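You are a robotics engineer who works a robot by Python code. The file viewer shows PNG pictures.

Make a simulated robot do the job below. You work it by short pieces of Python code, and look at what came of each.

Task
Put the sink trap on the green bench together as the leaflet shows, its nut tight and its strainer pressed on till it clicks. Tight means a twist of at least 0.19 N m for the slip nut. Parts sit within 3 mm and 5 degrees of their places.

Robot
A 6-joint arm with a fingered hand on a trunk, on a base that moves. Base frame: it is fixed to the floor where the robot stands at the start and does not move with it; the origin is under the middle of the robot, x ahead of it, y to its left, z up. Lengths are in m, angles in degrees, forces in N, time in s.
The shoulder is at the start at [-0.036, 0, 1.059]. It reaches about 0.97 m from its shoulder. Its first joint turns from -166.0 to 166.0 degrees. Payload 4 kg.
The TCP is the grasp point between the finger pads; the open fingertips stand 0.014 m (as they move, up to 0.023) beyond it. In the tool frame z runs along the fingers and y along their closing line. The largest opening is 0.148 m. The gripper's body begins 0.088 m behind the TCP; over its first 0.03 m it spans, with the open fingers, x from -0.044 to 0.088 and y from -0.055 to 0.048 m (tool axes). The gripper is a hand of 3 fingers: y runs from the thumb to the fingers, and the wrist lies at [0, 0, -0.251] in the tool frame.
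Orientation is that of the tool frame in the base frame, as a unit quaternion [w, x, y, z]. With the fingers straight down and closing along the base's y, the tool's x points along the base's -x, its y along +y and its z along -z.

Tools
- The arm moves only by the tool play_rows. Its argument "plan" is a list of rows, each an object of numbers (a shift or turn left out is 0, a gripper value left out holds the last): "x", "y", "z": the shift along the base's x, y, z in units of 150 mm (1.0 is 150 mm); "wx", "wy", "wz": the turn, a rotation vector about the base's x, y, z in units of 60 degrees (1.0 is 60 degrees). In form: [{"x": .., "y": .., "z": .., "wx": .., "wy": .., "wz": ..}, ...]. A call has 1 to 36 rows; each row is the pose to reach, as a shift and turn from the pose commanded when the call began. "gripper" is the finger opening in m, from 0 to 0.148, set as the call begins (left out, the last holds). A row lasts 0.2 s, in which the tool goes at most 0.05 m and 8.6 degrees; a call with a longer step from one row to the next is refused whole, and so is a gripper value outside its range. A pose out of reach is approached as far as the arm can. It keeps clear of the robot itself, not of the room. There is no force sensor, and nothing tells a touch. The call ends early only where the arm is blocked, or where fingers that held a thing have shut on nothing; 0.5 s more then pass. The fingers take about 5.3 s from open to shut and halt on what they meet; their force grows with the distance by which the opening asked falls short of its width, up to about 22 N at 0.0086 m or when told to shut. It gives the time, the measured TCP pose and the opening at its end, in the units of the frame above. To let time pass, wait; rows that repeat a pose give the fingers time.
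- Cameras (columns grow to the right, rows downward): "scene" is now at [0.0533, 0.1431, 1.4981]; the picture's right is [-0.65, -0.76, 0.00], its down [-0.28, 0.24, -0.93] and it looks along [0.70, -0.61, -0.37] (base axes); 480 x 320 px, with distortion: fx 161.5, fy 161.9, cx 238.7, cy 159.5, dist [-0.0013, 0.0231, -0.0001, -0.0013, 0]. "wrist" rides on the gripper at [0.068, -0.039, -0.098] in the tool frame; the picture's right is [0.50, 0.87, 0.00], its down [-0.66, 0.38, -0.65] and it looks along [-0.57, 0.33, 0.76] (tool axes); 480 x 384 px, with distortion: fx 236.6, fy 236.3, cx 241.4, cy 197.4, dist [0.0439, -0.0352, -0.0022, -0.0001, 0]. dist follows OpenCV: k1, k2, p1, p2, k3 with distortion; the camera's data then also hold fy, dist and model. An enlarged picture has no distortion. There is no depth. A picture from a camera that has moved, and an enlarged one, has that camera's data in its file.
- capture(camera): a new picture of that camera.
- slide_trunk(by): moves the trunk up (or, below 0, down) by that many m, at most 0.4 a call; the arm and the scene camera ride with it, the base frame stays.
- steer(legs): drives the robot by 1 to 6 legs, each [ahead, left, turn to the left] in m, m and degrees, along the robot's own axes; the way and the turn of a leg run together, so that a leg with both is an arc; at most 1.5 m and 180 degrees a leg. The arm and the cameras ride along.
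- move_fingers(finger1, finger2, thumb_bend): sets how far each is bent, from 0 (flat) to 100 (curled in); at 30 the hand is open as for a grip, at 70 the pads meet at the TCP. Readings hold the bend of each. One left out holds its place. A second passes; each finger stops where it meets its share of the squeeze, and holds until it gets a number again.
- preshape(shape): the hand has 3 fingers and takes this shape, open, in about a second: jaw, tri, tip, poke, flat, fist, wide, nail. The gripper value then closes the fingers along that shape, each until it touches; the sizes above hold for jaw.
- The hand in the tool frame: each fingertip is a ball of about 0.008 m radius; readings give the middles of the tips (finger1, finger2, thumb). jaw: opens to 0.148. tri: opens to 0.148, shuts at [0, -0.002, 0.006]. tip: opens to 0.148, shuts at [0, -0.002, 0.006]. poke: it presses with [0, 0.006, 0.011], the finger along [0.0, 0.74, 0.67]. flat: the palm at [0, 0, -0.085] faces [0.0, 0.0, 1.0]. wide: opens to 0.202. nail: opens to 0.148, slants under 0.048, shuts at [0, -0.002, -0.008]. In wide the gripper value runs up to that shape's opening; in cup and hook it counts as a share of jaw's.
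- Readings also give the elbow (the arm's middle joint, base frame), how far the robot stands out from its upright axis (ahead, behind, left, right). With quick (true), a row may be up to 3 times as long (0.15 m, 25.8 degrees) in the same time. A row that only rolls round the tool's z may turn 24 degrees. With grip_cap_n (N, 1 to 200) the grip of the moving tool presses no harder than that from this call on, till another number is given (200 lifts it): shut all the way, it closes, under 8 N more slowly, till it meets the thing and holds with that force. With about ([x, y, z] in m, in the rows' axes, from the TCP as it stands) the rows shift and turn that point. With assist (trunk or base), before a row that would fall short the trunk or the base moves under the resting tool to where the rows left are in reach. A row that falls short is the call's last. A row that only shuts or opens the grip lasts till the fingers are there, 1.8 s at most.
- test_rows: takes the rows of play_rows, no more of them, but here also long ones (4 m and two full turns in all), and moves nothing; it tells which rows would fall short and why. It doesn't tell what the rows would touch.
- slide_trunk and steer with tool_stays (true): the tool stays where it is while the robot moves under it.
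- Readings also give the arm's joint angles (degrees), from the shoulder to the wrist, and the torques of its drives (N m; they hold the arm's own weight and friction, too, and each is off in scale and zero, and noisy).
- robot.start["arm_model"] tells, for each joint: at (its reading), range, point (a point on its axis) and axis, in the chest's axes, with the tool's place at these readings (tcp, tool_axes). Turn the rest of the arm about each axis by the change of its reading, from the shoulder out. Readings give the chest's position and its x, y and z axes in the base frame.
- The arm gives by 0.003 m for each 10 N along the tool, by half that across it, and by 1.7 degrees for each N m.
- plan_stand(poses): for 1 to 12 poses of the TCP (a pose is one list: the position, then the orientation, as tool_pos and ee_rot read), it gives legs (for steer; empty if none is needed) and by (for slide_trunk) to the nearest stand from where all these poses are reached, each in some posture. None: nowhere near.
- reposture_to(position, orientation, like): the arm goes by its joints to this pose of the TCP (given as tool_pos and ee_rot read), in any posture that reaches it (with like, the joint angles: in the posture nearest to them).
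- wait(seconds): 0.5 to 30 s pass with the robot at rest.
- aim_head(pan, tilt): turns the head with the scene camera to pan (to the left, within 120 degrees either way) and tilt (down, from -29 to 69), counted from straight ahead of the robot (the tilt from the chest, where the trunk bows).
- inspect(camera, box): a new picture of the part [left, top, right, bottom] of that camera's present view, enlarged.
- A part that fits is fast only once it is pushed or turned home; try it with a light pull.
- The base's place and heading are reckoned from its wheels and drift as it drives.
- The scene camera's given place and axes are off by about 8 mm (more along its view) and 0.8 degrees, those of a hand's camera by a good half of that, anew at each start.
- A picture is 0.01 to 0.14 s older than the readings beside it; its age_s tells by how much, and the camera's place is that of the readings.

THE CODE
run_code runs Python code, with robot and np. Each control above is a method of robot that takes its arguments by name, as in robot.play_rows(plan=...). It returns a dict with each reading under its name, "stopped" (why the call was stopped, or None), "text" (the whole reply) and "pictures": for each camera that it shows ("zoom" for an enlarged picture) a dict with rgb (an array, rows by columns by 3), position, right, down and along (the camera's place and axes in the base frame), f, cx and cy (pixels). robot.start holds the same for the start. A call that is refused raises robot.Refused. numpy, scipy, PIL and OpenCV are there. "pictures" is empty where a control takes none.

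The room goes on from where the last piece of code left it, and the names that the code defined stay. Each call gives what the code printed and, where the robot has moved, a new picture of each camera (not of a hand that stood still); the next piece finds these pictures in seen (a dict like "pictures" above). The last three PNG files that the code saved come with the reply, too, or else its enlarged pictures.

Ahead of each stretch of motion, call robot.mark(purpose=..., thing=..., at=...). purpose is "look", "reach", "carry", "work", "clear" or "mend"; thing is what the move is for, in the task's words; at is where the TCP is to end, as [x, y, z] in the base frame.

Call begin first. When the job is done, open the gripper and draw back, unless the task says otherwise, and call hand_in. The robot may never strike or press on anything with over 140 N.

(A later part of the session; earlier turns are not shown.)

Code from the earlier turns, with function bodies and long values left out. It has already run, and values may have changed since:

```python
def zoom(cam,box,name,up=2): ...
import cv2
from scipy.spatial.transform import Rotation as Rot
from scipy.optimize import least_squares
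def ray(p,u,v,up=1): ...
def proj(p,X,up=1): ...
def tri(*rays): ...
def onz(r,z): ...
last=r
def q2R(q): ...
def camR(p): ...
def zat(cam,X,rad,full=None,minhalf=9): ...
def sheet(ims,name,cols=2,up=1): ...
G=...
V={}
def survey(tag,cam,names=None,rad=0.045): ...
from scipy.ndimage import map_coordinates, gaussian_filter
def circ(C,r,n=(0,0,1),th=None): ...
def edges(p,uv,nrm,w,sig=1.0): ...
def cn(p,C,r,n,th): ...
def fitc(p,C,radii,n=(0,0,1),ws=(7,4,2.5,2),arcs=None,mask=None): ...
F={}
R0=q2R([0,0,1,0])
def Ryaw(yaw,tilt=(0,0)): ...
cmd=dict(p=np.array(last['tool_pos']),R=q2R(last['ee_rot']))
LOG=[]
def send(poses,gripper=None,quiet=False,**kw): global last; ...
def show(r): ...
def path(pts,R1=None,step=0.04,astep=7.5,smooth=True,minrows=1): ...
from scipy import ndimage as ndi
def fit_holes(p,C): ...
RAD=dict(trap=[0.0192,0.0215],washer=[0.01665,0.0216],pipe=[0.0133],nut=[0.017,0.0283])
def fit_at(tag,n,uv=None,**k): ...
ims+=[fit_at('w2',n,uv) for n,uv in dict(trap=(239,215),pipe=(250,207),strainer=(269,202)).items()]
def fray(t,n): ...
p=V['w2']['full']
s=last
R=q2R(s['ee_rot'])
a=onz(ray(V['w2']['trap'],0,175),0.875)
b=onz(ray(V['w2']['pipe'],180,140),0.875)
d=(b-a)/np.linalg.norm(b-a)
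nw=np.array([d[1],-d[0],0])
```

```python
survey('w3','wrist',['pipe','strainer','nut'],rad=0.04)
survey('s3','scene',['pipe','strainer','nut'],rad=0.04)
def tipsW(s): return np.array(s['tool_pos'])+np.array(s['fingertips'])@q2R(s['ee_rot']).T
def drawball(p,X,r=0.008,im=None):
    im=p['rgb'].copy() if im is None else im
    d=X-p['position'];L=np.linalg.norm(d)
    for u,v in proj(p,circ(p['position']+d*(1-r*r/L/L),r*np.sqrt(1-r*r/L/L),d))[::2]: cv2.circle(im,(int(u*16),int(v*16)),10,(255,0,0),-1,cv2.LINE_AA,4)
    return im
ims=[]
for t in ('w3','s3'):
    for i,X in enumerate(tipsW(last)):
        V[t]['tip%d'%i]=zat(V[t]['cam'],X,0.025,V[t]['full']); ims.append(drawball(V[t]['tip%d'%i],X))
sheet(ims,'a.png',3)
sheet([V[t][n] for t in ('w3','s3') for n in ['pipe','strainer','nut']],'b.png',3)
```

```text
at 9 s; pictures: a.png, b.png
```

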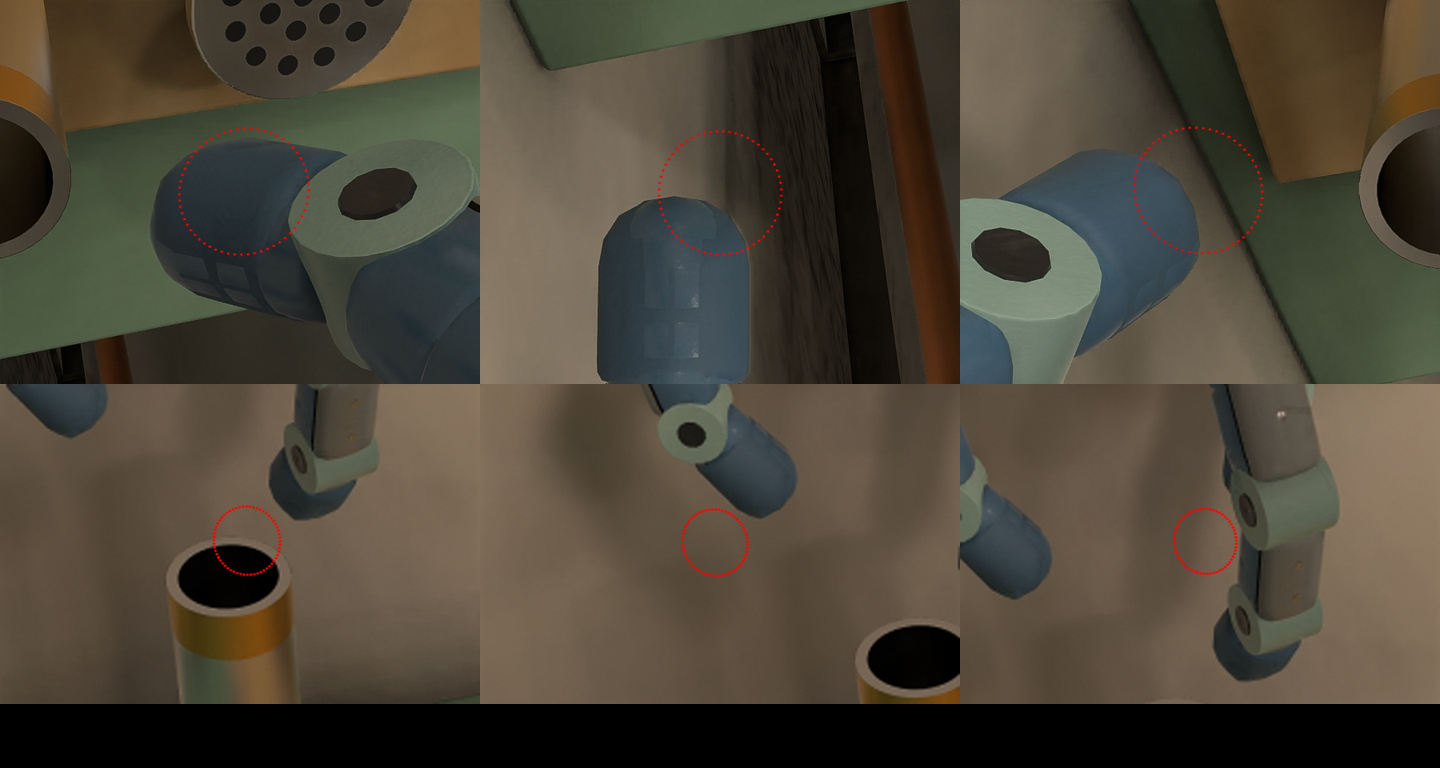

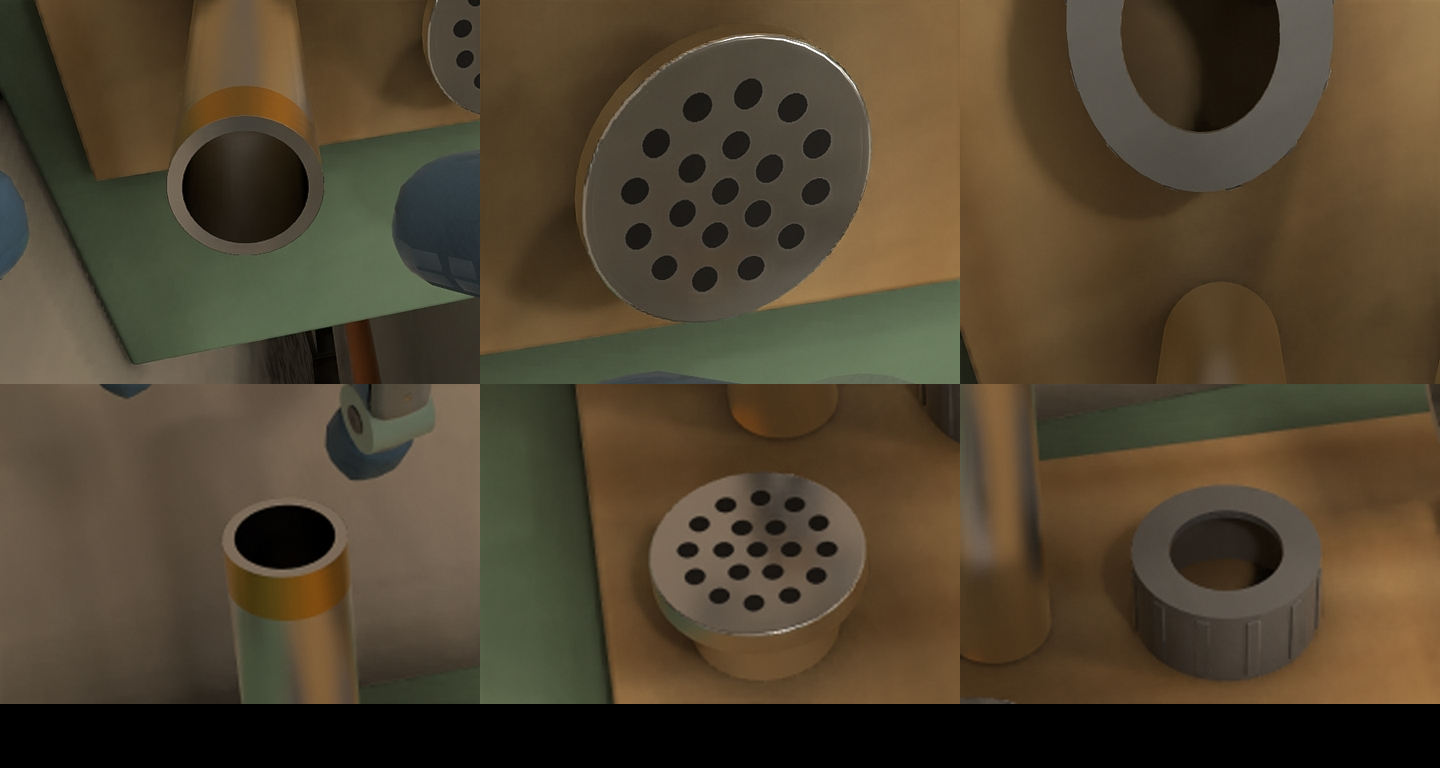

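```python
ims=[fit_at('w3','pipe',(246,186)),fit_at('w3','strainer',(245,191)),fit_at('w3','nut',(240,38)),fit_at('s3','pipe',(285,153)),fit_at('s3','strainer',(277,165)),fit_at('s3','nut',(266,166)),fit_at('s2','trap',(274,155)),fit_at('s2','washer',(281,164)),fit_at('s2','pipe',(290,138))]
sheet(ims,'a.png',3)
al=np.arcsin(0.6534); u_=np.array([np.cos(np.radians(-30)),np.sin(np.radians(-30)),0])
A_=-u_*np.sin(al)+np.array([0,0,np.cos(al)]); Rt_=np.array([.5,np.sqrt(.75),0]); RTC=np.stack([Rt_,np.cross(A_,Rt_),A_],1); PTC=np.array([0.068,-0.0393,-0.0978])
def toolpose(pw):
    U,_,Vt=np.linalg.svd(camR(pw)); R=U@Vt@RTC.T
    return pw['position']-R@PTC,R
for t in ('w1','w2','w3'):
    p,R=toolpose(V[t]['full']); print(t,p,V[t]['state']['tool_pos'],R[:,2])
def nxy(p,u,v,up=1):
    c=camR(p).T@ray(p,u,v,up)[1]; return c[:2]/c[2]
def tipW(wt,i):
    p,R=toolpose(V[wt]['full']); return p+R@np.array(V[wt]['state']['fingertips'][i])
# known points: (view, world point, normalised xy, sigma m)
KP=[('w3',tipW('w3',0),nxy(V['w3']['tip0'],222,218),.001),('w3',tipW('w3',1),nxy(V['w3']['tip1'],194,265),.0008),('w3',tipW('w3',2),nxy(V['w3']['tip2'],165,223),.001),
    ('s3',tipW('w3',0),nxy(V['s3']['tip0'],312,95),.001),('s3',tipW('w3',1),nxy(V['s3']['tip1'],280,94),.001),
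    ('s2',tipW('w2',1),nxy(V['s2']['hand'],277,395,2),.001),('s2',tipW('w2',0),nxy(V['s2']['hand'],616,565,2),.001),
    ('w2',tipW('w2',1),nxy(V['w2']['full'],234.3,282.5),.001)]
CAL=dict(wrist=np.zeros(6),scene=np.zeros(6))
def BA(verbose=True,alias={}):
    obs=[(t,alias.get((t,n),n),f) for (t,n),f in F.items()]
    names=sorted({n for _,n,_ in obs}); views=sorted({t for t,_,_ in obs}|{k[0] for k in KP})
    x0=np.r_[CAL['wrist'],CAL['scene'],np.concatenate([next(np.r_[f['C'],f['r'][0]] for _,m,f in obs if m==n) for n in names]),np.zeros(6*len(views))]
    def cam(x,t):
        p=V[t]['full']; c=(x[:6] if V[t]['cam']=='wrist' else x[6:12])+x[12+4*len(names)+6*views.index(t):][:6]
        R=camR(p); return p['position']+R@c[:3],R@Rot.from_rotvec(c[3:]).as_matrix()
    def res(x):
        cs={t:cam(x,t) for t in views}
        o=[x[:3]/.005,x[3:6]/.009,x[6:9]/.01,x[9:12]/.014,(x[12+4*len(names):].reshape(-1,6)/np.r_[[.0002]*3,[.0006]*3]).ravel()]
        for t,n,f in obs:
            P,R=cs[t]; y=x[12+4*names.index(n):][:4]; c=R.T@(y[:3]-P); sg=.00008+.0002*c[2]
            o+=[(c[:2]/c[2]-f['xy'])*c[2]/sg,[(y[3]-f['rd'][0]*c[2])/(.00004+.00006*c[2])]]
        for t,X,xy,sg in KP:
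            P,R=cs[t]; c=R.T@(X-P); o.append((c[:2]/c[2]-xy)*c[2]/sg)
        return np.concatenate(o)
    s=least_squares(res,x0,x_scale=1e-3,loss='soft_l1',f_scale=2); x=s.x; sd=np.sqrt(np.diag(np.linalg.inv(s.jac.T@s.jac)))
    CAL['wrist']=x[:6];CAL['scene']=x[6:12]; out={n:x[12+4*i:][:4] for i,n in enumerate(names)}
    if verbose:
        print('cost',s.cost,len(s.fun)-len(x))
        for k,a in (('wrist',0),('scene',6)): print(k,x[a:a+3]*1000,np.degrees(x[a+3:a+6]),'sd',sd[a:a+3]*1000,np.degrees(sd[a+3:a+6]))
        for i,n in enumerate(names): print(n,out[n][:3],round(out[n][3]*1000,2),'sd',sd[12+4*i:][:4]*1000)
        print('KP res',np.round(s.fun[-2*len(KP):],1)); print('obs res',np.round(s.fun[12+6*len(views):-2*len(KP)],1))
    return out
B=BA()
def cor(p,cam):
    c=CAL[cam]; R=camR(p); q=dict(p); q['position']=p['position']+R@c[:3]; R=R@Rot.from_rotvec(c[3:]).as_matrix()
    q['right'],q['down'],q['along']=R.T; return q
sheet([drawball(cor(V[t]['tip%d'%i],V[t]['cam']),tipW('w3',i)) for t in('w3','s3') for i in range(3)],'b.png',3)
```

```text
w3 pipe [ 0.8427 -0.0461  1.0126] [13.1061] 0.06 1.0
w3 strainer [ 0.7696 -0.0024  0.9128] [18.6459] 0.03 19
w3 nut [ 0.8118 -0.1083  0.91  ] [16.4367 27.6181] 0.17 0.96
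s3 pipe [ 0.8391 -0.0577  1.0126] [13.2017] 0.19 1.0
s3 strainer [ 0.7643 -0.0109  0.9128] [18.8702] 0.04 19
s3 nut [ 0.8044 -0.1168  0.91  ] [16.7509 27.9166] 0.24 0.98
s2 trap [ 0.7048 -0.2997  1.0387] [19.1524 21.4298] 0.32 0.89
s2 washer [ 0.5835 -0.2647  0.897 ] [16.4332 21.3832] 0.18 0.98
s2 pipe [ 0.8391 -0.0576  1.0126] [13.1904] 0.17 1.0
w1 [ 0.5015 -0.3603  1.1889] [0.5007, -0.3587, 1.1886] [-0.0011  0.0016 -1.    ]
w2 [ 0.6707 -0.2005  1.1393] [0.6713, -0.2003, 1.1394] [-0.0043  0.0022 -1.    ]
w3 [ 0.8417 -0.0485  1.0573] [0.8408, -0.0482, 1.0577] [ 0.0008 -0.0011 -1.    ]
cost 789.249210472715 62
wrist [ 3.9208 -6.3227 12.3396] [0.0878 0.2888 0.051 ] sd [0.5774 0.5074 0.8419] [0.0699 0.1215 0.1919]
scene [-14.9796   3.5389  18.4212] [-0.4408  0.1833 -0.7865] sd [2.4087 2.7119 0.9288] [0.2415 0.212  0.1175]
nut [ 0.8088 -0.1032  0.8967] 16.65 sd [0.8573 0.6641 0.8017 0.1075]
pipe [ 0.8397 -0.0421  1.0007] 12.91 sd [0.5958 0.5147 0.642  0.037 ]
strainer [0.7666 0.0017 0.9014] 18.51 sd [0.7005 0.6033 0.8329 0.0415]
trap [ 0.7139 -0.2837  1.0256] 19.16 sd [0.7977 0.5973 0.7696 0.1365]
washer [ 0.5935 -0.2531  0.8846] 21.1 sd [0.9689 0.8603 0.7949 0.066 ]
KP res [ 0.3  1.1 -0.1 -0.9 -0.1  0.3 -2.1  0.3  0.9 -0.4  1.   0.3 -0.5 -0.5 -0.1 -0.9]
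obs res [   0.3    0.1  -24.9    0.1   -0.1   -0.8   -0.2   -0.2    0.1   -0.1    0.1 -127.1    0.1    0.1   -0.1   -0.2   -0.2  -32.7    0.1   -0.3   -1.2
    1.4    0.6    0.7   -0.5   -0.4 -144.5   -0.8    0.     0.5    0.     0.4    3.9    0.5    0.     0.2   -0.4   -0.1   -0.2   -0.9   -1.1   -0.8
    0.6    0.4    0.1    0.3    0.5    4.4   -0.3   -0.    -0.    -0.1    0.3   -0.2    0.4   -0.2    1.6   -0.1    0.3    3.4   -0.2   -0.3   58.7
    0.1   -0.     0.1]
at 9 s; pictures: a.png, b.png
```

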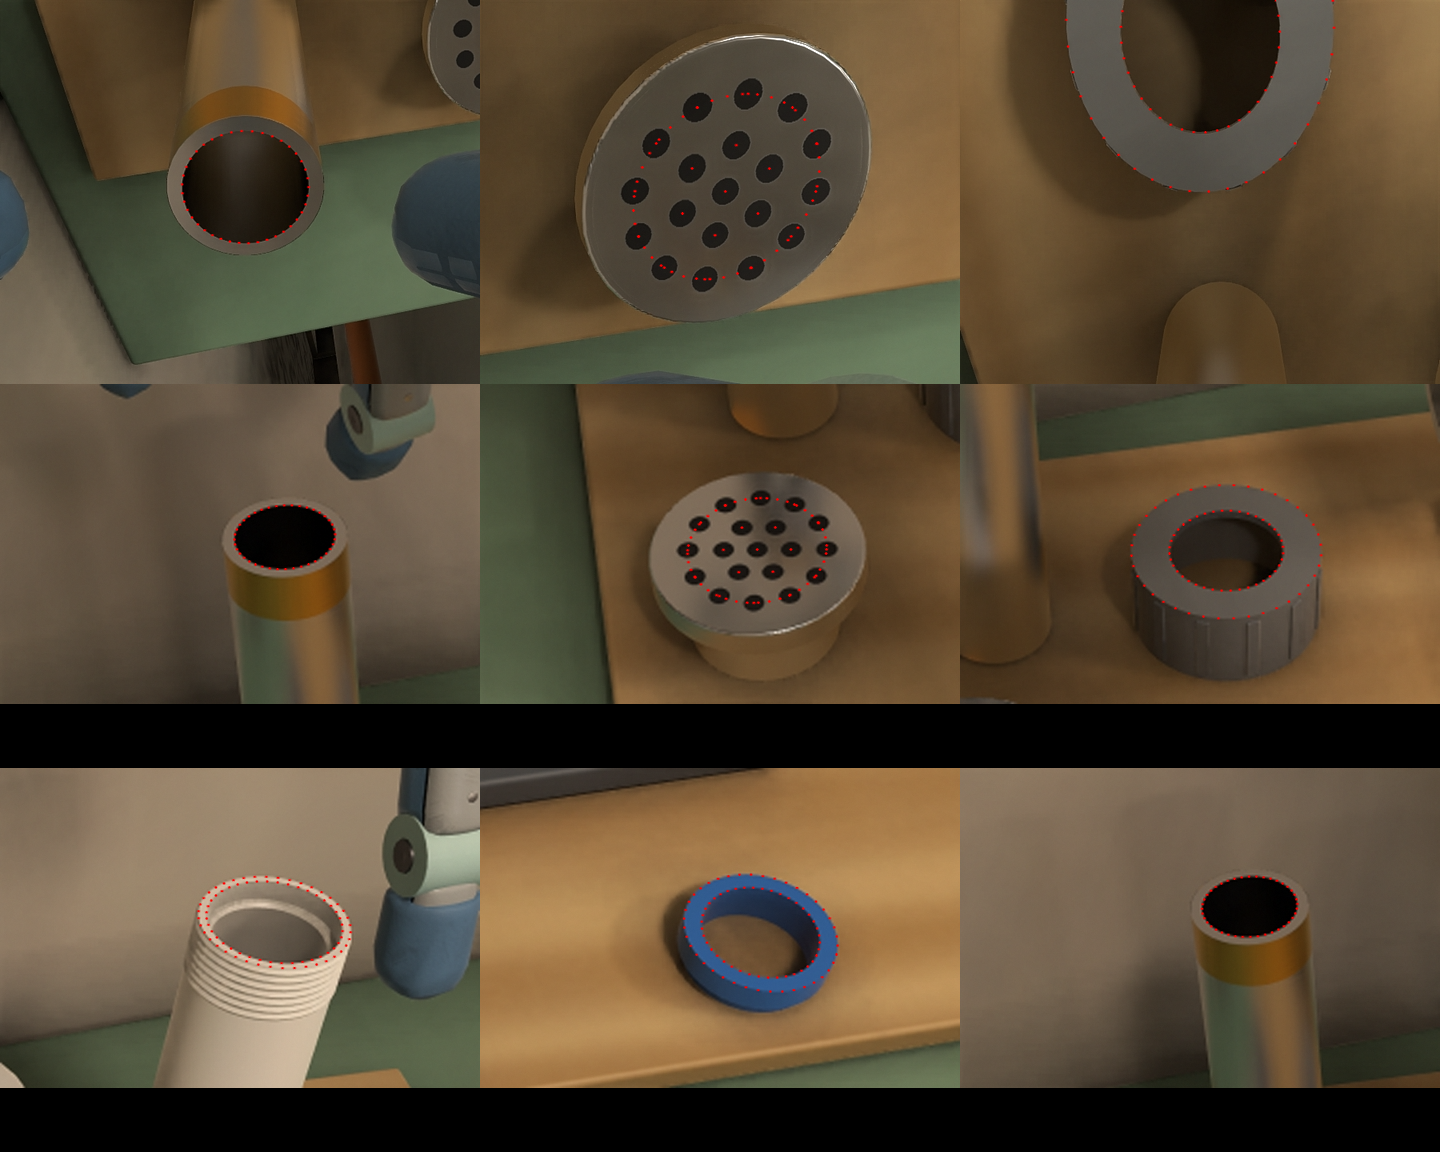

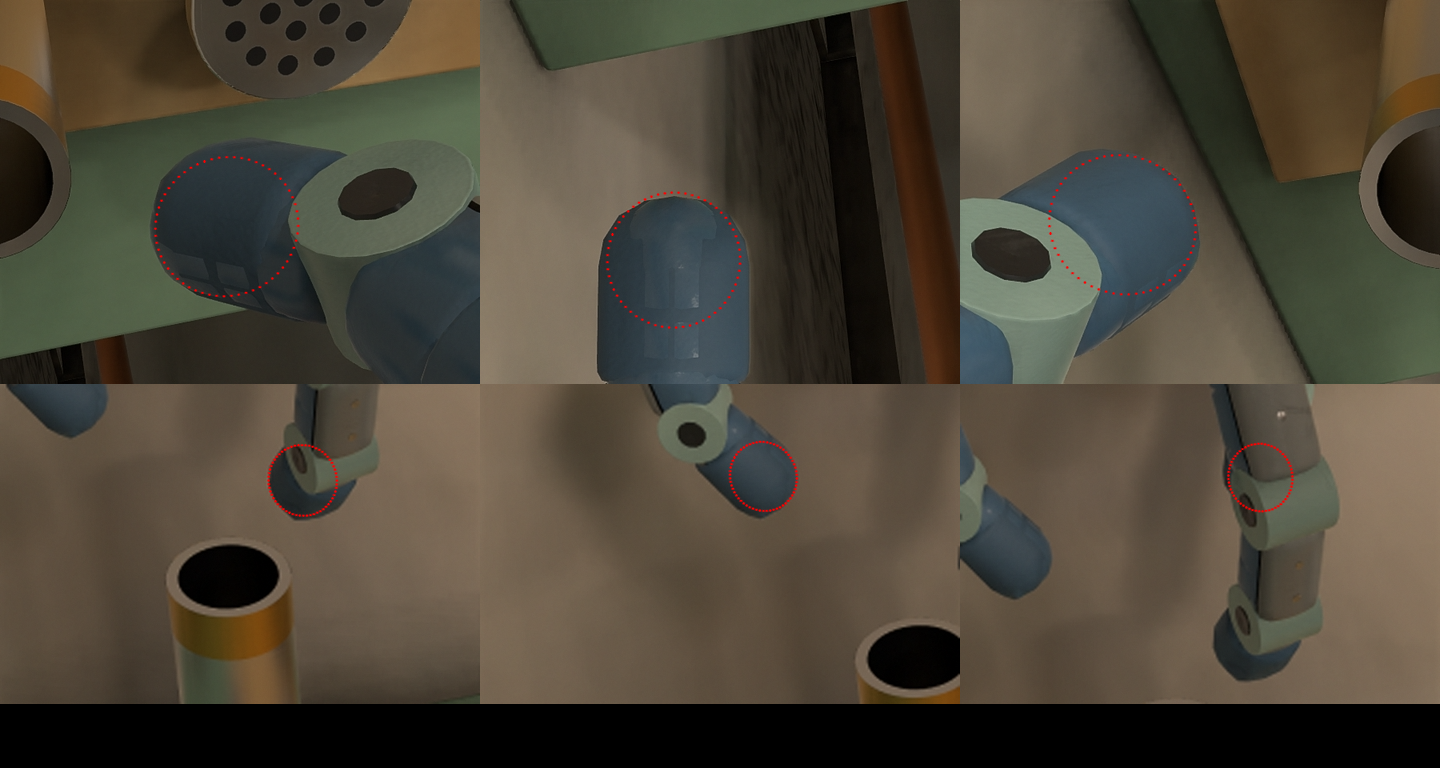

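```python
for t in ('s1','w1'):
    for n in ('trap','washer','nut'):
        f=F[t,n]
        if f['r'][0]>f['r'][1]: f['r']=f['r'][::-1].copy(); f['rd']=f['rd'][::-1].copy()
B=BA()
for (t,n),f in F.items():
    if len(f['r'])>1: print(t,n,f['r'][1]/f['r'][0]*B[n][3]*1000)
def onaxis(t,n,uv,C,r,near=True,key=None,up=1):
    """height at which the ray through uv meets the upright cylinder (C,r)"""
    o,d=ray(cor(V[t][key or n],V[t]['cam']),*uv,up); a=d[:2]@d[:2]; m=o[:2]-C[:2]; b=2*m@d[:2]; c=m@m-r*r
    s=(-b+(-1 if near else 1)*np.sqrt(max(0,b*b-4*a*c)))/(2*a); return o+s*d
print('pipe bottom',onaxis('s3','nut',(36,279),B['pipe'],0.016),onaxis('w3','nut',(261,281),B['pipe'],0.016),onaxis('w2','nut',(353,298),B['pipe'],0.016))
print('nut bottom',onaxis('s3','nut',(268,296),B['nut'],0.0275),onaxis('w1','nut',(250,48),B['nut'],0.0275))
print('strainer bottom',onaxis('s3','strainer',(282,297),B['strainer'],0.0205),onaxis('w1','strainer',(245,43),B['strainer'],0.0205))
print('band',onaxis('s3','pipe',(289,236),B['pipe'],0.016))
print('washer step',onaxis('w1','washer',(237,113),B['washer'],0.021),'bottom',onaxis('w1','washer',(232,251),B['washer'],0.0163,False))
print('trap step',onaxis('w1','trap',(238,241),B['trap'],0.019,False),'thread end',onaxis('w1','trap',(240,96),B['trap'],0.0215))
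```

```text
cost 17.384904245528123 62
wrist [ 3.8191 -6.5001 12.5371] [ 0.0305  0.2609 -0.0452] sd [0.579  0.501  0.8323] [0.0669 0.1207 0.1898]
scene [-14.0064   4.6343  18.6135] [-0.3323  0.0987 -0.8229] sd [2.3586 2.6325 0.9124] [0.2348 0.207  0.1173]
nut [ 0.8093 -0.1032  0.8967] 16.48 sd [0.855  0.6594 0.7898 0.0491]
pipe [ 0.8399 -0.0421  1.0007] 12.9 sd [0.5996 0.5163 0.638  0.0364]
strainer [0.767  0.0017 0.9013] 18.51 sd [0.699  0.603  0.8287 0.0412]
trap [ 0.7142 -0.2838  1.0257] 18.9 sd [0.7937 0.5927 0.7516 0.0411]
washer [ 0.5941 -0.2534  0.8844] 16.29 sd [0.9583 0.8542 0.7853 0.0476]
KP res [ 0.5  1.1  0.  -0.9 -0.1  0.2 -2.1  0.3  1.1 -0.3  1.   0.3 -0.6 -0.6  0.  -0.7]
obs res [ 0.4 -0.   0.2  0.  -0.1 -0.  -0.  -0.  -0.  -0.2  0.2 -0.3  0.   0.  -0.2  0.2 -0.1  0.3  0.1 -0.2 -0.1  1.1  0.4  0.7 -0.4 -0.3 -1.3 -1.  -0.
  0.4 -0.2  0.1 -0.5  0.5  0.2  0.2 -0.4 -0.2 -0.2 -0.9 -0.6 -0.6  0.7  0.4  0.2  0.2  0.3  1.4 -0.2  0.  -0.1 -0.2  0.2 -0.3  0.3 -0.2 -0.4 -0.1
  0.1  0.2 -0.2 -0.2  0.1  0.1  0.1 -0. ]
s1 trap 21.164995092921643
s1 washer 21.16582491004608
s1 nut 27.468302614433842
w1 trap 21.240952361467933
w1 washer 21.17655494056201
w1 nut 27.41255498448283
w2 trap 21.291698018784864
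w3 nut 27.69757796774941
s3 nut 27.471838804678807
s2 trap 21.146380731243774
s2 washer 21.199995135161615
pipe bottom [ 0.8257 -0.0348  0.8709] [ 0.8316 -0.0558  0.8705] [ 0.8279 -0.0527  0.8711]
nut bottom [ 0.7853 -0.0898  0.871 ] [ 0.7855 -0.117   0.8709]
strainer bottom [0.7491 0.0118 0.8704] [ 0.7506 -0.0106  0.8708]
band [ 0.8256 -0.035   0.9867]
washer step [ 0.5762 -0.2644  0.8761] bottom [ 0.6076 -0.2443  0.8725]
trap step [ 0.7309 -0.2747  1.0188] thread end [ 0.6947 -0.2929  1.0084]
at 9 s; pictures: none, as the robot has not moved
```

```python
for n in G: G[n]=B[n][:3].copy()
ZB=0.8708
zl=zoom('scene',[345,62,465,162],'a.png')
zl2=zoom('scene',[378,116,416,150],'b.png')
zl3=zoom('scene',[408,74,454,116],'c.png')
```

```text
at 9 s; pictures: a.png, b.png, c.png
```

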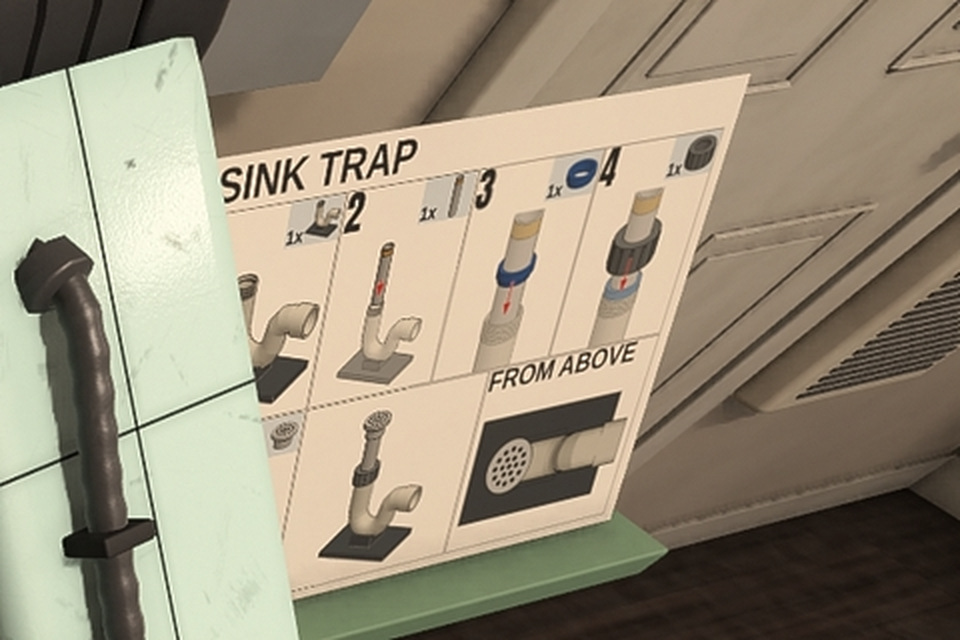

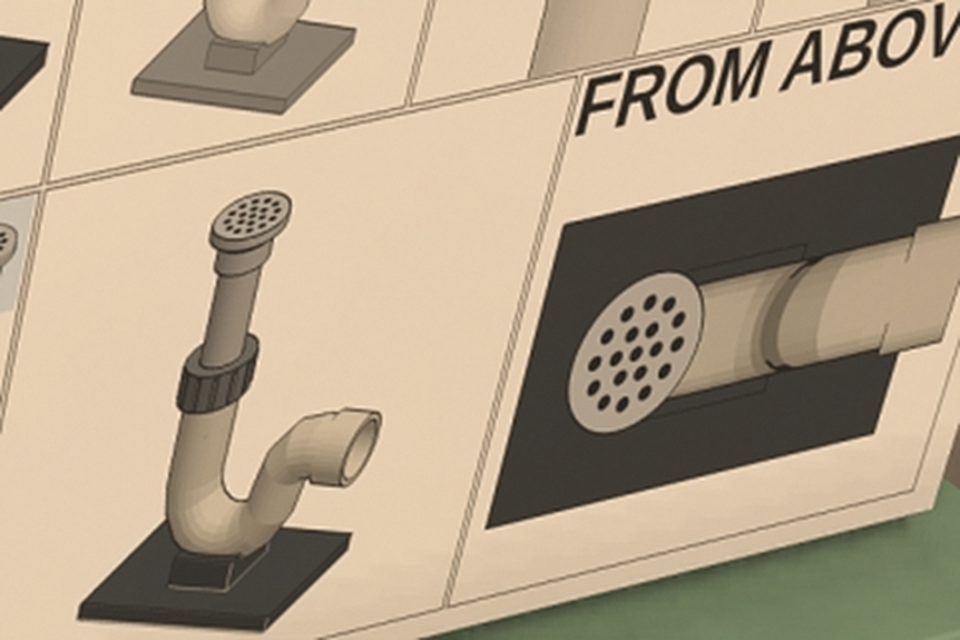

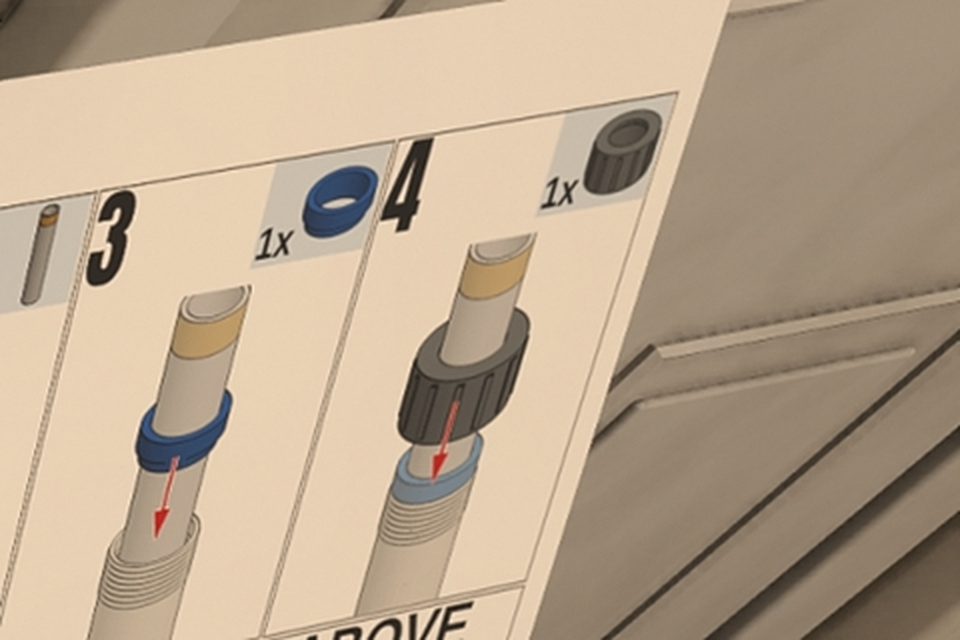

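```python
robot.mark(purpose='reach',thing='pipe of the sink trap',at=[0.8399,-0.0415,0.963])
r=send(path([[0.8399,-0.0413,1.025],[0.8399,-0.0413,0.963]],step=0.022))
Wf=r['pictures']['wrist'] if 'wrist' in r['pictures'] else robot.capture(camera='wrist')['pictures']['wrist']
def tipcircle(s):
    T=np.array(s['fingertips']); A=2*(T[1:,:2]-T[0,:2]); b=(T[1:,:2]**2).sum(1)-(T[0,:2]**2).sum(); c=np.linalg.solve(A,b)
    return np.r_[c,T[:,2].mean()],np.linalg.norm(T[0,:2]-c)
def true():
    Wf=robot.capture(camera='wrist')['pictures']['wrist']; p,R=toolpose(Wf); c,rr=tipcircle(last)
    print('true',p,'err mm',np.round((p-cmd['p'])*1000,1),'rot',np.round(np.degrees(Rot.from_matrix(R@cmd['R'].T).as_rotvec()),2),'tip centre',p+R@c,'r',round(rr,4))
    return p,R
true()
survey('s4','scene',['pipe'],rad=0.08)
sheet([V['s4']['pipe']],'a.png',1,2)
```

```text
t 10.9 stopped None pos [0.8415, -0.0413, 0.964] err mm [1.6 0.  1. ] rot err [-0.06  0.22 -0.09] grip 0.0592 bend [54.0, 54.0, 54.0]
   tips [[0.0327, 0.0197, 0.0058], [-0.0331, 0.0187, 0.0062], [0.0004, -0.0387, 0.0062]] 
   q [4.7, 29.0, 0.0, 75.8, 0.9, 65.2, -124.5] tau [-0.48, -22.12, 0.43, -6.68, -0.08, -0.04, -0.04] chest [0.2193, 0.0011, 1.064]
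true [ 0.8404 -0.0421  0.9638] err mm [ 0.5 -0.8  0.8] rot [ 0.02  0.12 -0.09] tip centre [ 0.8405 -0.0425  0.9578] r 0.0383
at 11 s; pictures: scene, wrist, a.png
```

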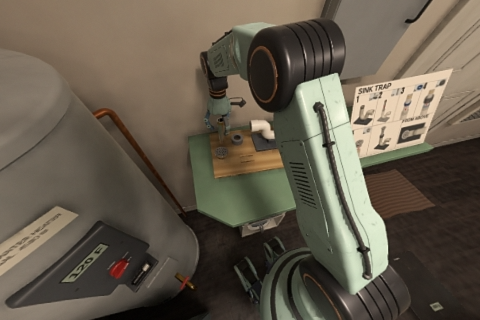

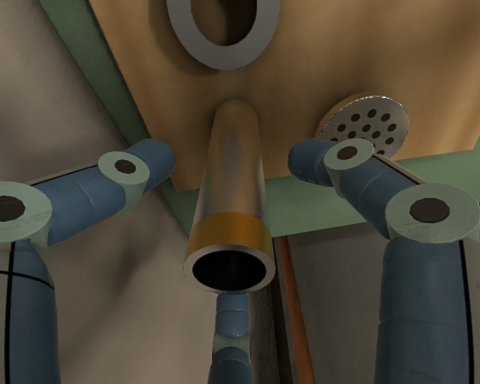

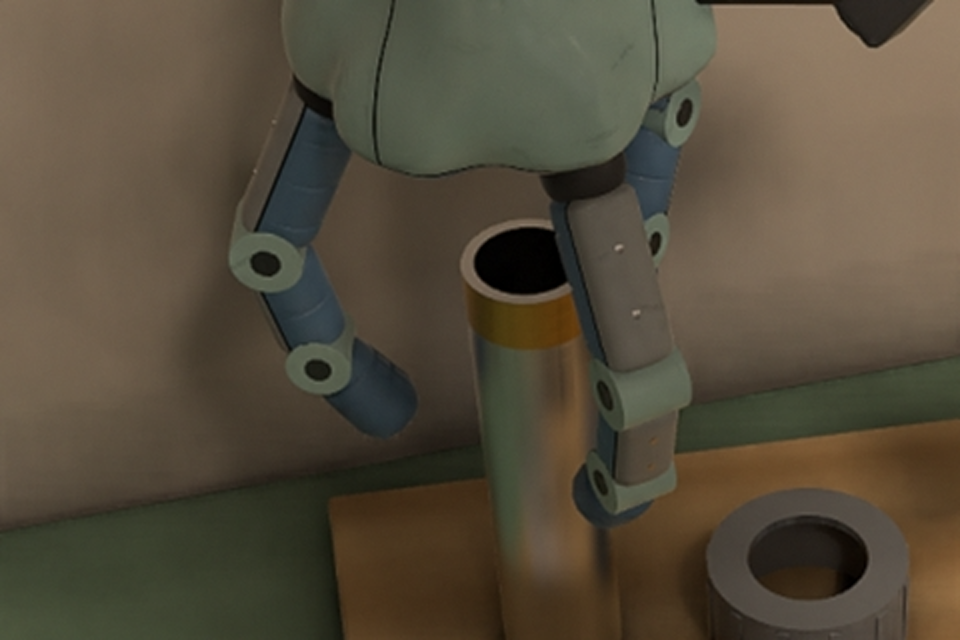

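```python
def zc_(cam,X,rad,full=None):
    if full is None: full=robot.capture(camera=cam)['pictures'][cam]
    return zat(cam,X,rad,cor(full,cam))
def survey(tag,cam,names,rad=0.04,fit=True,**k):
    full=robot.capture(camera=cam)['pictures'][cam]
    V[tag]={'full':full,'state':last,'cam':cam}; ims=[]
    for n in names:
        V[tag][n]=zc_(cam,G[n],rad,full)
        ims.append(fit_at(tag,n,proj(cor(V[tag][n],cam),G[n])[0],**k) if fit else V[tag][n])
    return ims
def fit_at(tag,n,uv=None,**k):
    p=cor(V[tag][n],V[tag]['cam']); C=G[n] if uv is None else onz(ray(p,*uv),G[n][2])
    f=fit_holes(p,np.array(C)) if n.startswith('strainer') else fitc(p,C,RAD[n],**k)
    F[tag,n]=f; print(tag,n,f['C'],f['r']*1000,round(f['med'],2),round(f['inl'],2)); return f['im']
RAD=dict(trap=[0.0189,0.0212],washer=[0.0163,0.0212],pipe=[0.0129],nut=[0.0165,0.0275])
ims=survey('w4','wrist',['pipe','nut'],rad=0.03)
B=BA()
def hold(n=1): return [(cmd['p'].copy(),cmd['R'].copy())]*n
r=send(hold(1),gripper=0.0)
true()
sheet(ims,'a.png')
```

```text
w4 pipe [ 0.8413 -0.0411  1.0007] [13.2376] 0.18 1.0
w4 nut [ 0.8095 -0.1041  0.8967] [16.455 27.922] 0.29 0.71
cost 26.676189907402254 68
wrist [ 4.332  -6.7166 13.372 ] [-0.0537  0.1489 -0.2115] sd [0.5177 0.456  0.7738] [0.0522 0.0777 0.1488]
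scene [-12.8215   3.988   20.0241] [-0.3337 -0.0074 -0.8335] sd [2.1826 2.3176 0.8475] [0.2061 0.19   0.106 ]
nut [ 0.8098 -0.1032  0.8969] 16.4 sd [0.7271 0.571  0.7757 0.045 ]
pipe [ 0.8398 -0.0422  1.0011] 12.85 sd [0.5694 0.5054 0.6154 0.0327]
strainer [0.7675 0.0014 0.9014] 18.47 sd [0.6004 0.5426 0.7557 0.039 ]
trap [ 0.7147 -0.2833  1.0258] 18.86 sd [0.7574 0.5464 0.7057 0.0396]
washer [ 0.5951 -0.2534  0.8843] 16.27 sd [0.8406 0.711  0.7535 0.0469]
KP res [ 0.5  1.3 -0.3 -0.6 -0.4  0.2 -2.2  0.6  0.9 -0.1  1.   0.3 -0.3 -0.4 -0.3 -0.5]
obs res [ 0.3 -0.2  0.4  0.1  0.   0.   0.1 -0.2 -0.2 -0.3  0.2 -0.9 -0.1  0.2 -0.4  0.5 -0.3 -0.   0.  -0.1 -0.2  0.9  0.9  0.3 -0.1 -0.9 -2.2 -1.5  0.3
  0.2 -0.4  0.1 -0.5  0.5  0.4  0.  -0.4 -0.4 -0.2 -1.   0.2 -0.1  0.8  0.4  0.6  0.1 -0.8  0.8 -0.  -0.2 -0.3 -0.3  0.4 -0.5  0.2 -0.2 -1.1 -0.2
  0.   0.3 -0.2 -0.1  0.2  0.2  0.  -0.2  0.4 -1.2  0.3 -0.1  1.2  1.5]
t 12.8 stopped None pos [0.8415, -0.0413, 0.9638] err mm [1.6 0.  0.8] rot err [-0.06  0.22 -0.09] grip 0.0273 bend [63.0, 63.0, 62.0]
   tips [[0.0175, 0.0103, 0.0059], [-0.0178, 0.0099, 0.0053], [0.0001, -0.021, 0.005]] 
   q [4.7, 29.0, 0.0, 75.9, 0.9, 65.2, -124.5] tau [-0.43, -22.7, 0.74, -7.2, -0.01, 0.05, 0.02] chest [0.2193, 0.0011, 1.0639]
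true [ 0.8405 -0.0421  0.9637] err mm [ 0.6 -0.8  0.7] rot [ 0.01  0.1  -0.09] tip centre [ 0.8407 -0.0425  0.9583] r 0.0206
at 13 s; pictures: scene, wrist, a.png
```

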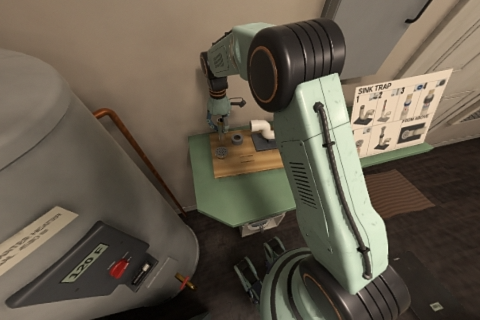

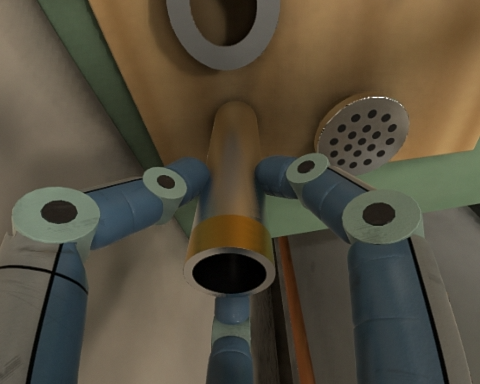

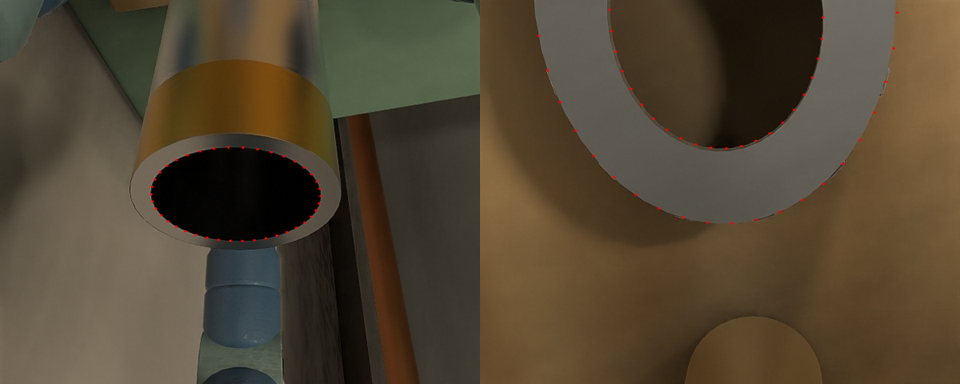

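```python
for n in B: G[n]=B[n][:3].copy()
robot.mark(purpose='carry',thing='pipe of the sink trap',at=[0.7145,-0.2828,1.082])
r=send(path([[0.8399,-0.0413,1.06],[0.825,-0.07,1.15],[0.7142,-0.2826,1.16],[0.7142,-0.2826,1.13]],step=0.035))
true()
def pipe_in_hand_guess():
    p,R=toolpose(robot.capture(camera='wrist')['pictures']['wrist']); return p+R@[0,0,-0.0374],p+R@[0,0,0.0926]
top,bot=pipe_in_hand_guess()
Z1=zc_('wrist',top,0.03);Z2=zc_('wrist',G['trap'],0.035);Z3=zc_('scene',G['trap'],0.035);Z4=zc_('scene',(top+bot)/2,0.075)
sheet([Z1,Z2,Z3,Z4],'a.png',2,1.5)
```

```text
t 16.7 stopped None pos [0.714, -0.2816, 1.13] err mm [-0.2  1.   0. ] rot err [-0.06  0.22 -0.09] grip 0.0274 bend [63.0, 64.0, 62.0]
   tips [[0.0175, 0.0103, 0.0059], [-0.0166, 0.0105, 0.0044], [-0.0001, -0.0195, 0.005]] 
   q [35.5, 17.7, 0.0, 69.7, 5.8, 84.5, -155.2] tau [0.53, -19.16, 0.68, -7.02, -0.1, -0.01, 0.0] chest [0.2193, 0.001, 1.064]
true [ 0.7144 -0.2841  1.1294] err mm [ 0.2 -1.5 -0.6] rot [ 0.01  0.02 -0.11] tip centre [ 0.7139 -0.284   1.1243] r 0.0198
at 17 s; pictures: scene, wrist, a.png
```

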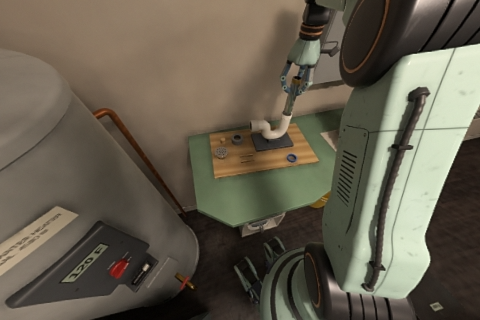

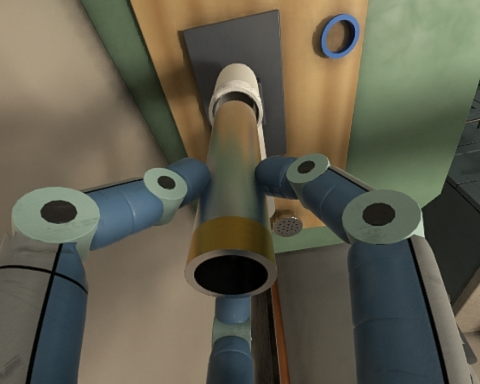

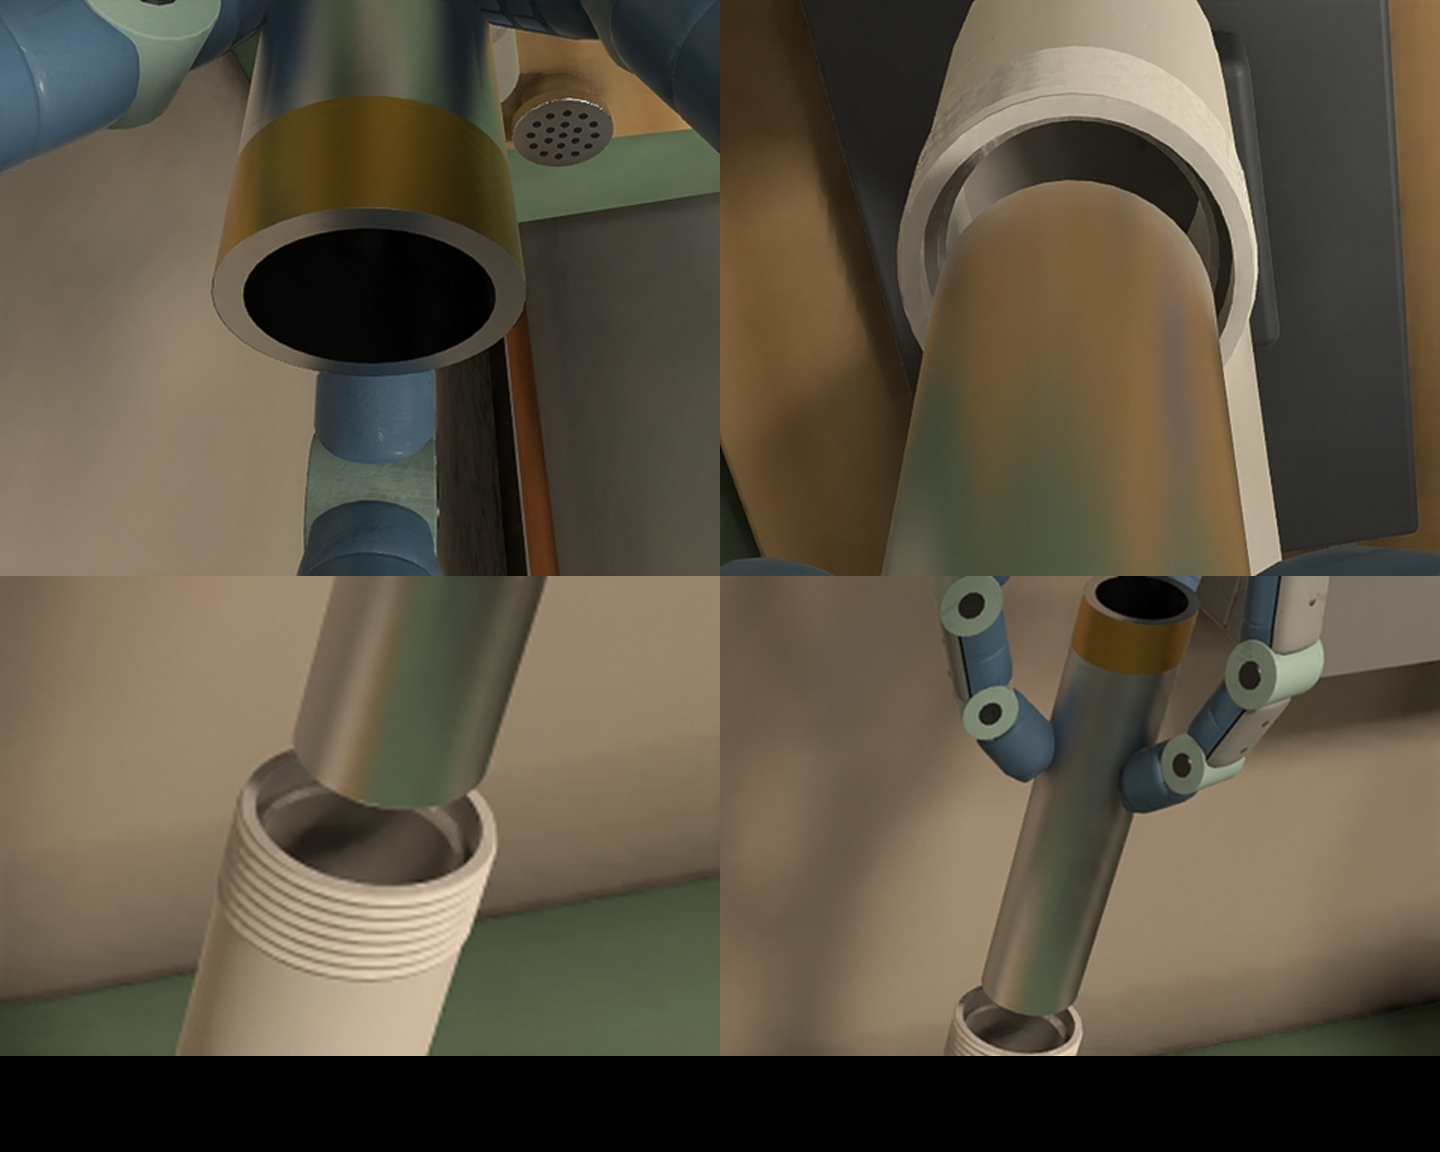

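```python
def add(tag,n,rad=0.035,**k):
    cam=V[tag]['cam']; V[tag][n]=zc_(cam,G[n],rad,V[tag]['full']); return fit_at(tag,n,**k)
def newviews(k):
    survey('w%s'%k,'wrist',[]); survey('s%s'%k,'scene',[])
newviews(5)
G['pipeT5']=top; G['pipeB5']=bot; RAD['pipeT5']=[0.0129]; RAD['pipeB5']=[0.0159]
ims=[add('w5','trap',arcs=[(140,340)],ws=(5,3,2,2)),add('w5','washer'),add('w5','strainer'),add('w5','pipeT5',0.025),add('w5','pipeB5',0.03,arcs=[(165,315)]),
     add('s5','trap',arcs=[(20,240)],ws=(4,3,2,2)),add('s5','washer'),add('s5','strainer'),add('s5','nut'),add('s5','pipeT5'),add('s5','pipeB5',arcs=[(45,215)])]
sheet(ims,'a.png',4)
B=BA()
```

```text
w5 trap [ 0.7147 -0.2839  1.0258] [18.9193 21.2929] 0.26 0.68
w5 washer [ 0.5956 -0.2543  0.8843] [16.2899 21.1516] 0.07 1.0
w5 strainer [ 0.7676 -0.0001  0.9014] [18.4484] 0.03 19
w5 pipeT5 [ 0.7147 -0.2835  1.1668] [14.3098] 0.73 0.46
w5 pipeB5 [ 0.715  -0.2835  1.0368] [16.1562] 0.09 0.92
s5 trap [ 0.7146 -0.2834  1.0258] [18.8435 21.2005] 0.28 0.79
s5 washer [ 0.595  -0.2532  0.8843] [16.2557 21.1375] 0.09 0.98
s5 strainer [0.7677 0.0011 0.9014] [18.4446] 0.03 19
s5 nut [ 0.8097 -0.1032  0.8969] [16.4368 27.4075] 0.12 0.96
s5 pipeT5 [ 0.716  -0.2852  1.1668] [12.9734] 0.15 1.0
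s5 pipeB5 [ 0.7163 -0.2859  1.0368] [15.8953] 0.32 0.86
cost 61.59866686007018 93
wrist [ 3.8259 -6.5092 13.8484] [-0.0843  0.1899 -0.2469] sd [0.4867 0.442  0.7135] [0.0466 0.0637 0.1133]
scene [-10.3692   6.89    19.8291] [-0.0899 -0.2335 -0.9013] sd [1.9642 2.1291 0.8155] [0.1881 0.1688 0.0818]
nut [ 0.8105 -0.103   0.8968] 16.41 sd [0.6317 0.5262 0.7162 0.0428]
pipe [ 0.8405 -0.042   1.0009] 12.87 sd [0.5222 0.4709 0.5904 0.0324]
pipeB5 [ 0.715  -0.2836  1.0388] 15.93 sd [0.6168 0.5169 0.6586 0.0547]
pipeT5 [ 0.7147 -0.2841  1.1675] 14.0 sd [0.5508 0.5222 0.6024 0.0904]
strainer [0.7681 0.0016 0.901 ] 18.48 sd [0.5359 0.502  0.6803 0.0339]
trap [ 0.7152 -0.2833  1.0258] 18.87 sd [0.6295 0.5081 0.6378 0.0329]
washer [ 0.5959 -0.2535  0.8839] 16.28 sd [0.7328 0.5968 0.6903 0.036 ]
KP res [ 1.1  1.   0.2 -0.8 -0.1 -0.1 -1.9  0.5  1.4 -0.   0.9  0.1 -0.7 -1.1  0.1 -0.6]
obs res [ 0.2 -0.4  0.3 -0.2  0.1  0.2  0.2 -0.1 -0.4  0.1  0.6 -1.1 -0.1 -0.1 -0.6  0.8 -0.3  0.2 -0.3 -0.1 -0.1  0.7  0.7  0.4 -0.  -0.3 -2.1 -1.5 -0.2
  0.3 -0.3 -0.2  0.   0.5  0.8  0.1 -0.5 -0.6 -0.2 -1.1  0.4  0.1  0.8 -0.   0.7  0.  -0.5  1.1 -0.1 -0.1 -0.6 -0.4 -0.  -0.7  0.5  0.1 -1.2 -0.2
 -0.2  0.3 -0.4  0.1  0.3  0.5  0.2 -0.4  0.5 -1.3  0.4 -0.3  1.3  2.   0.  -0.3 -0.7  0.4 -0.1 -0.4  0.2  0.8 -0.1 -0.3  0.4 -1.5  0.2 -0.3 -0.7
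 -0.7 -0.2  0.1  0.1 -0.4  0.3 -0.6  0.5  0.1  0.5  0.3 -0.6  1.2  0.5 14.3 -0.4 -0.6  1.2]
at 17 s; pictures: a.png
```

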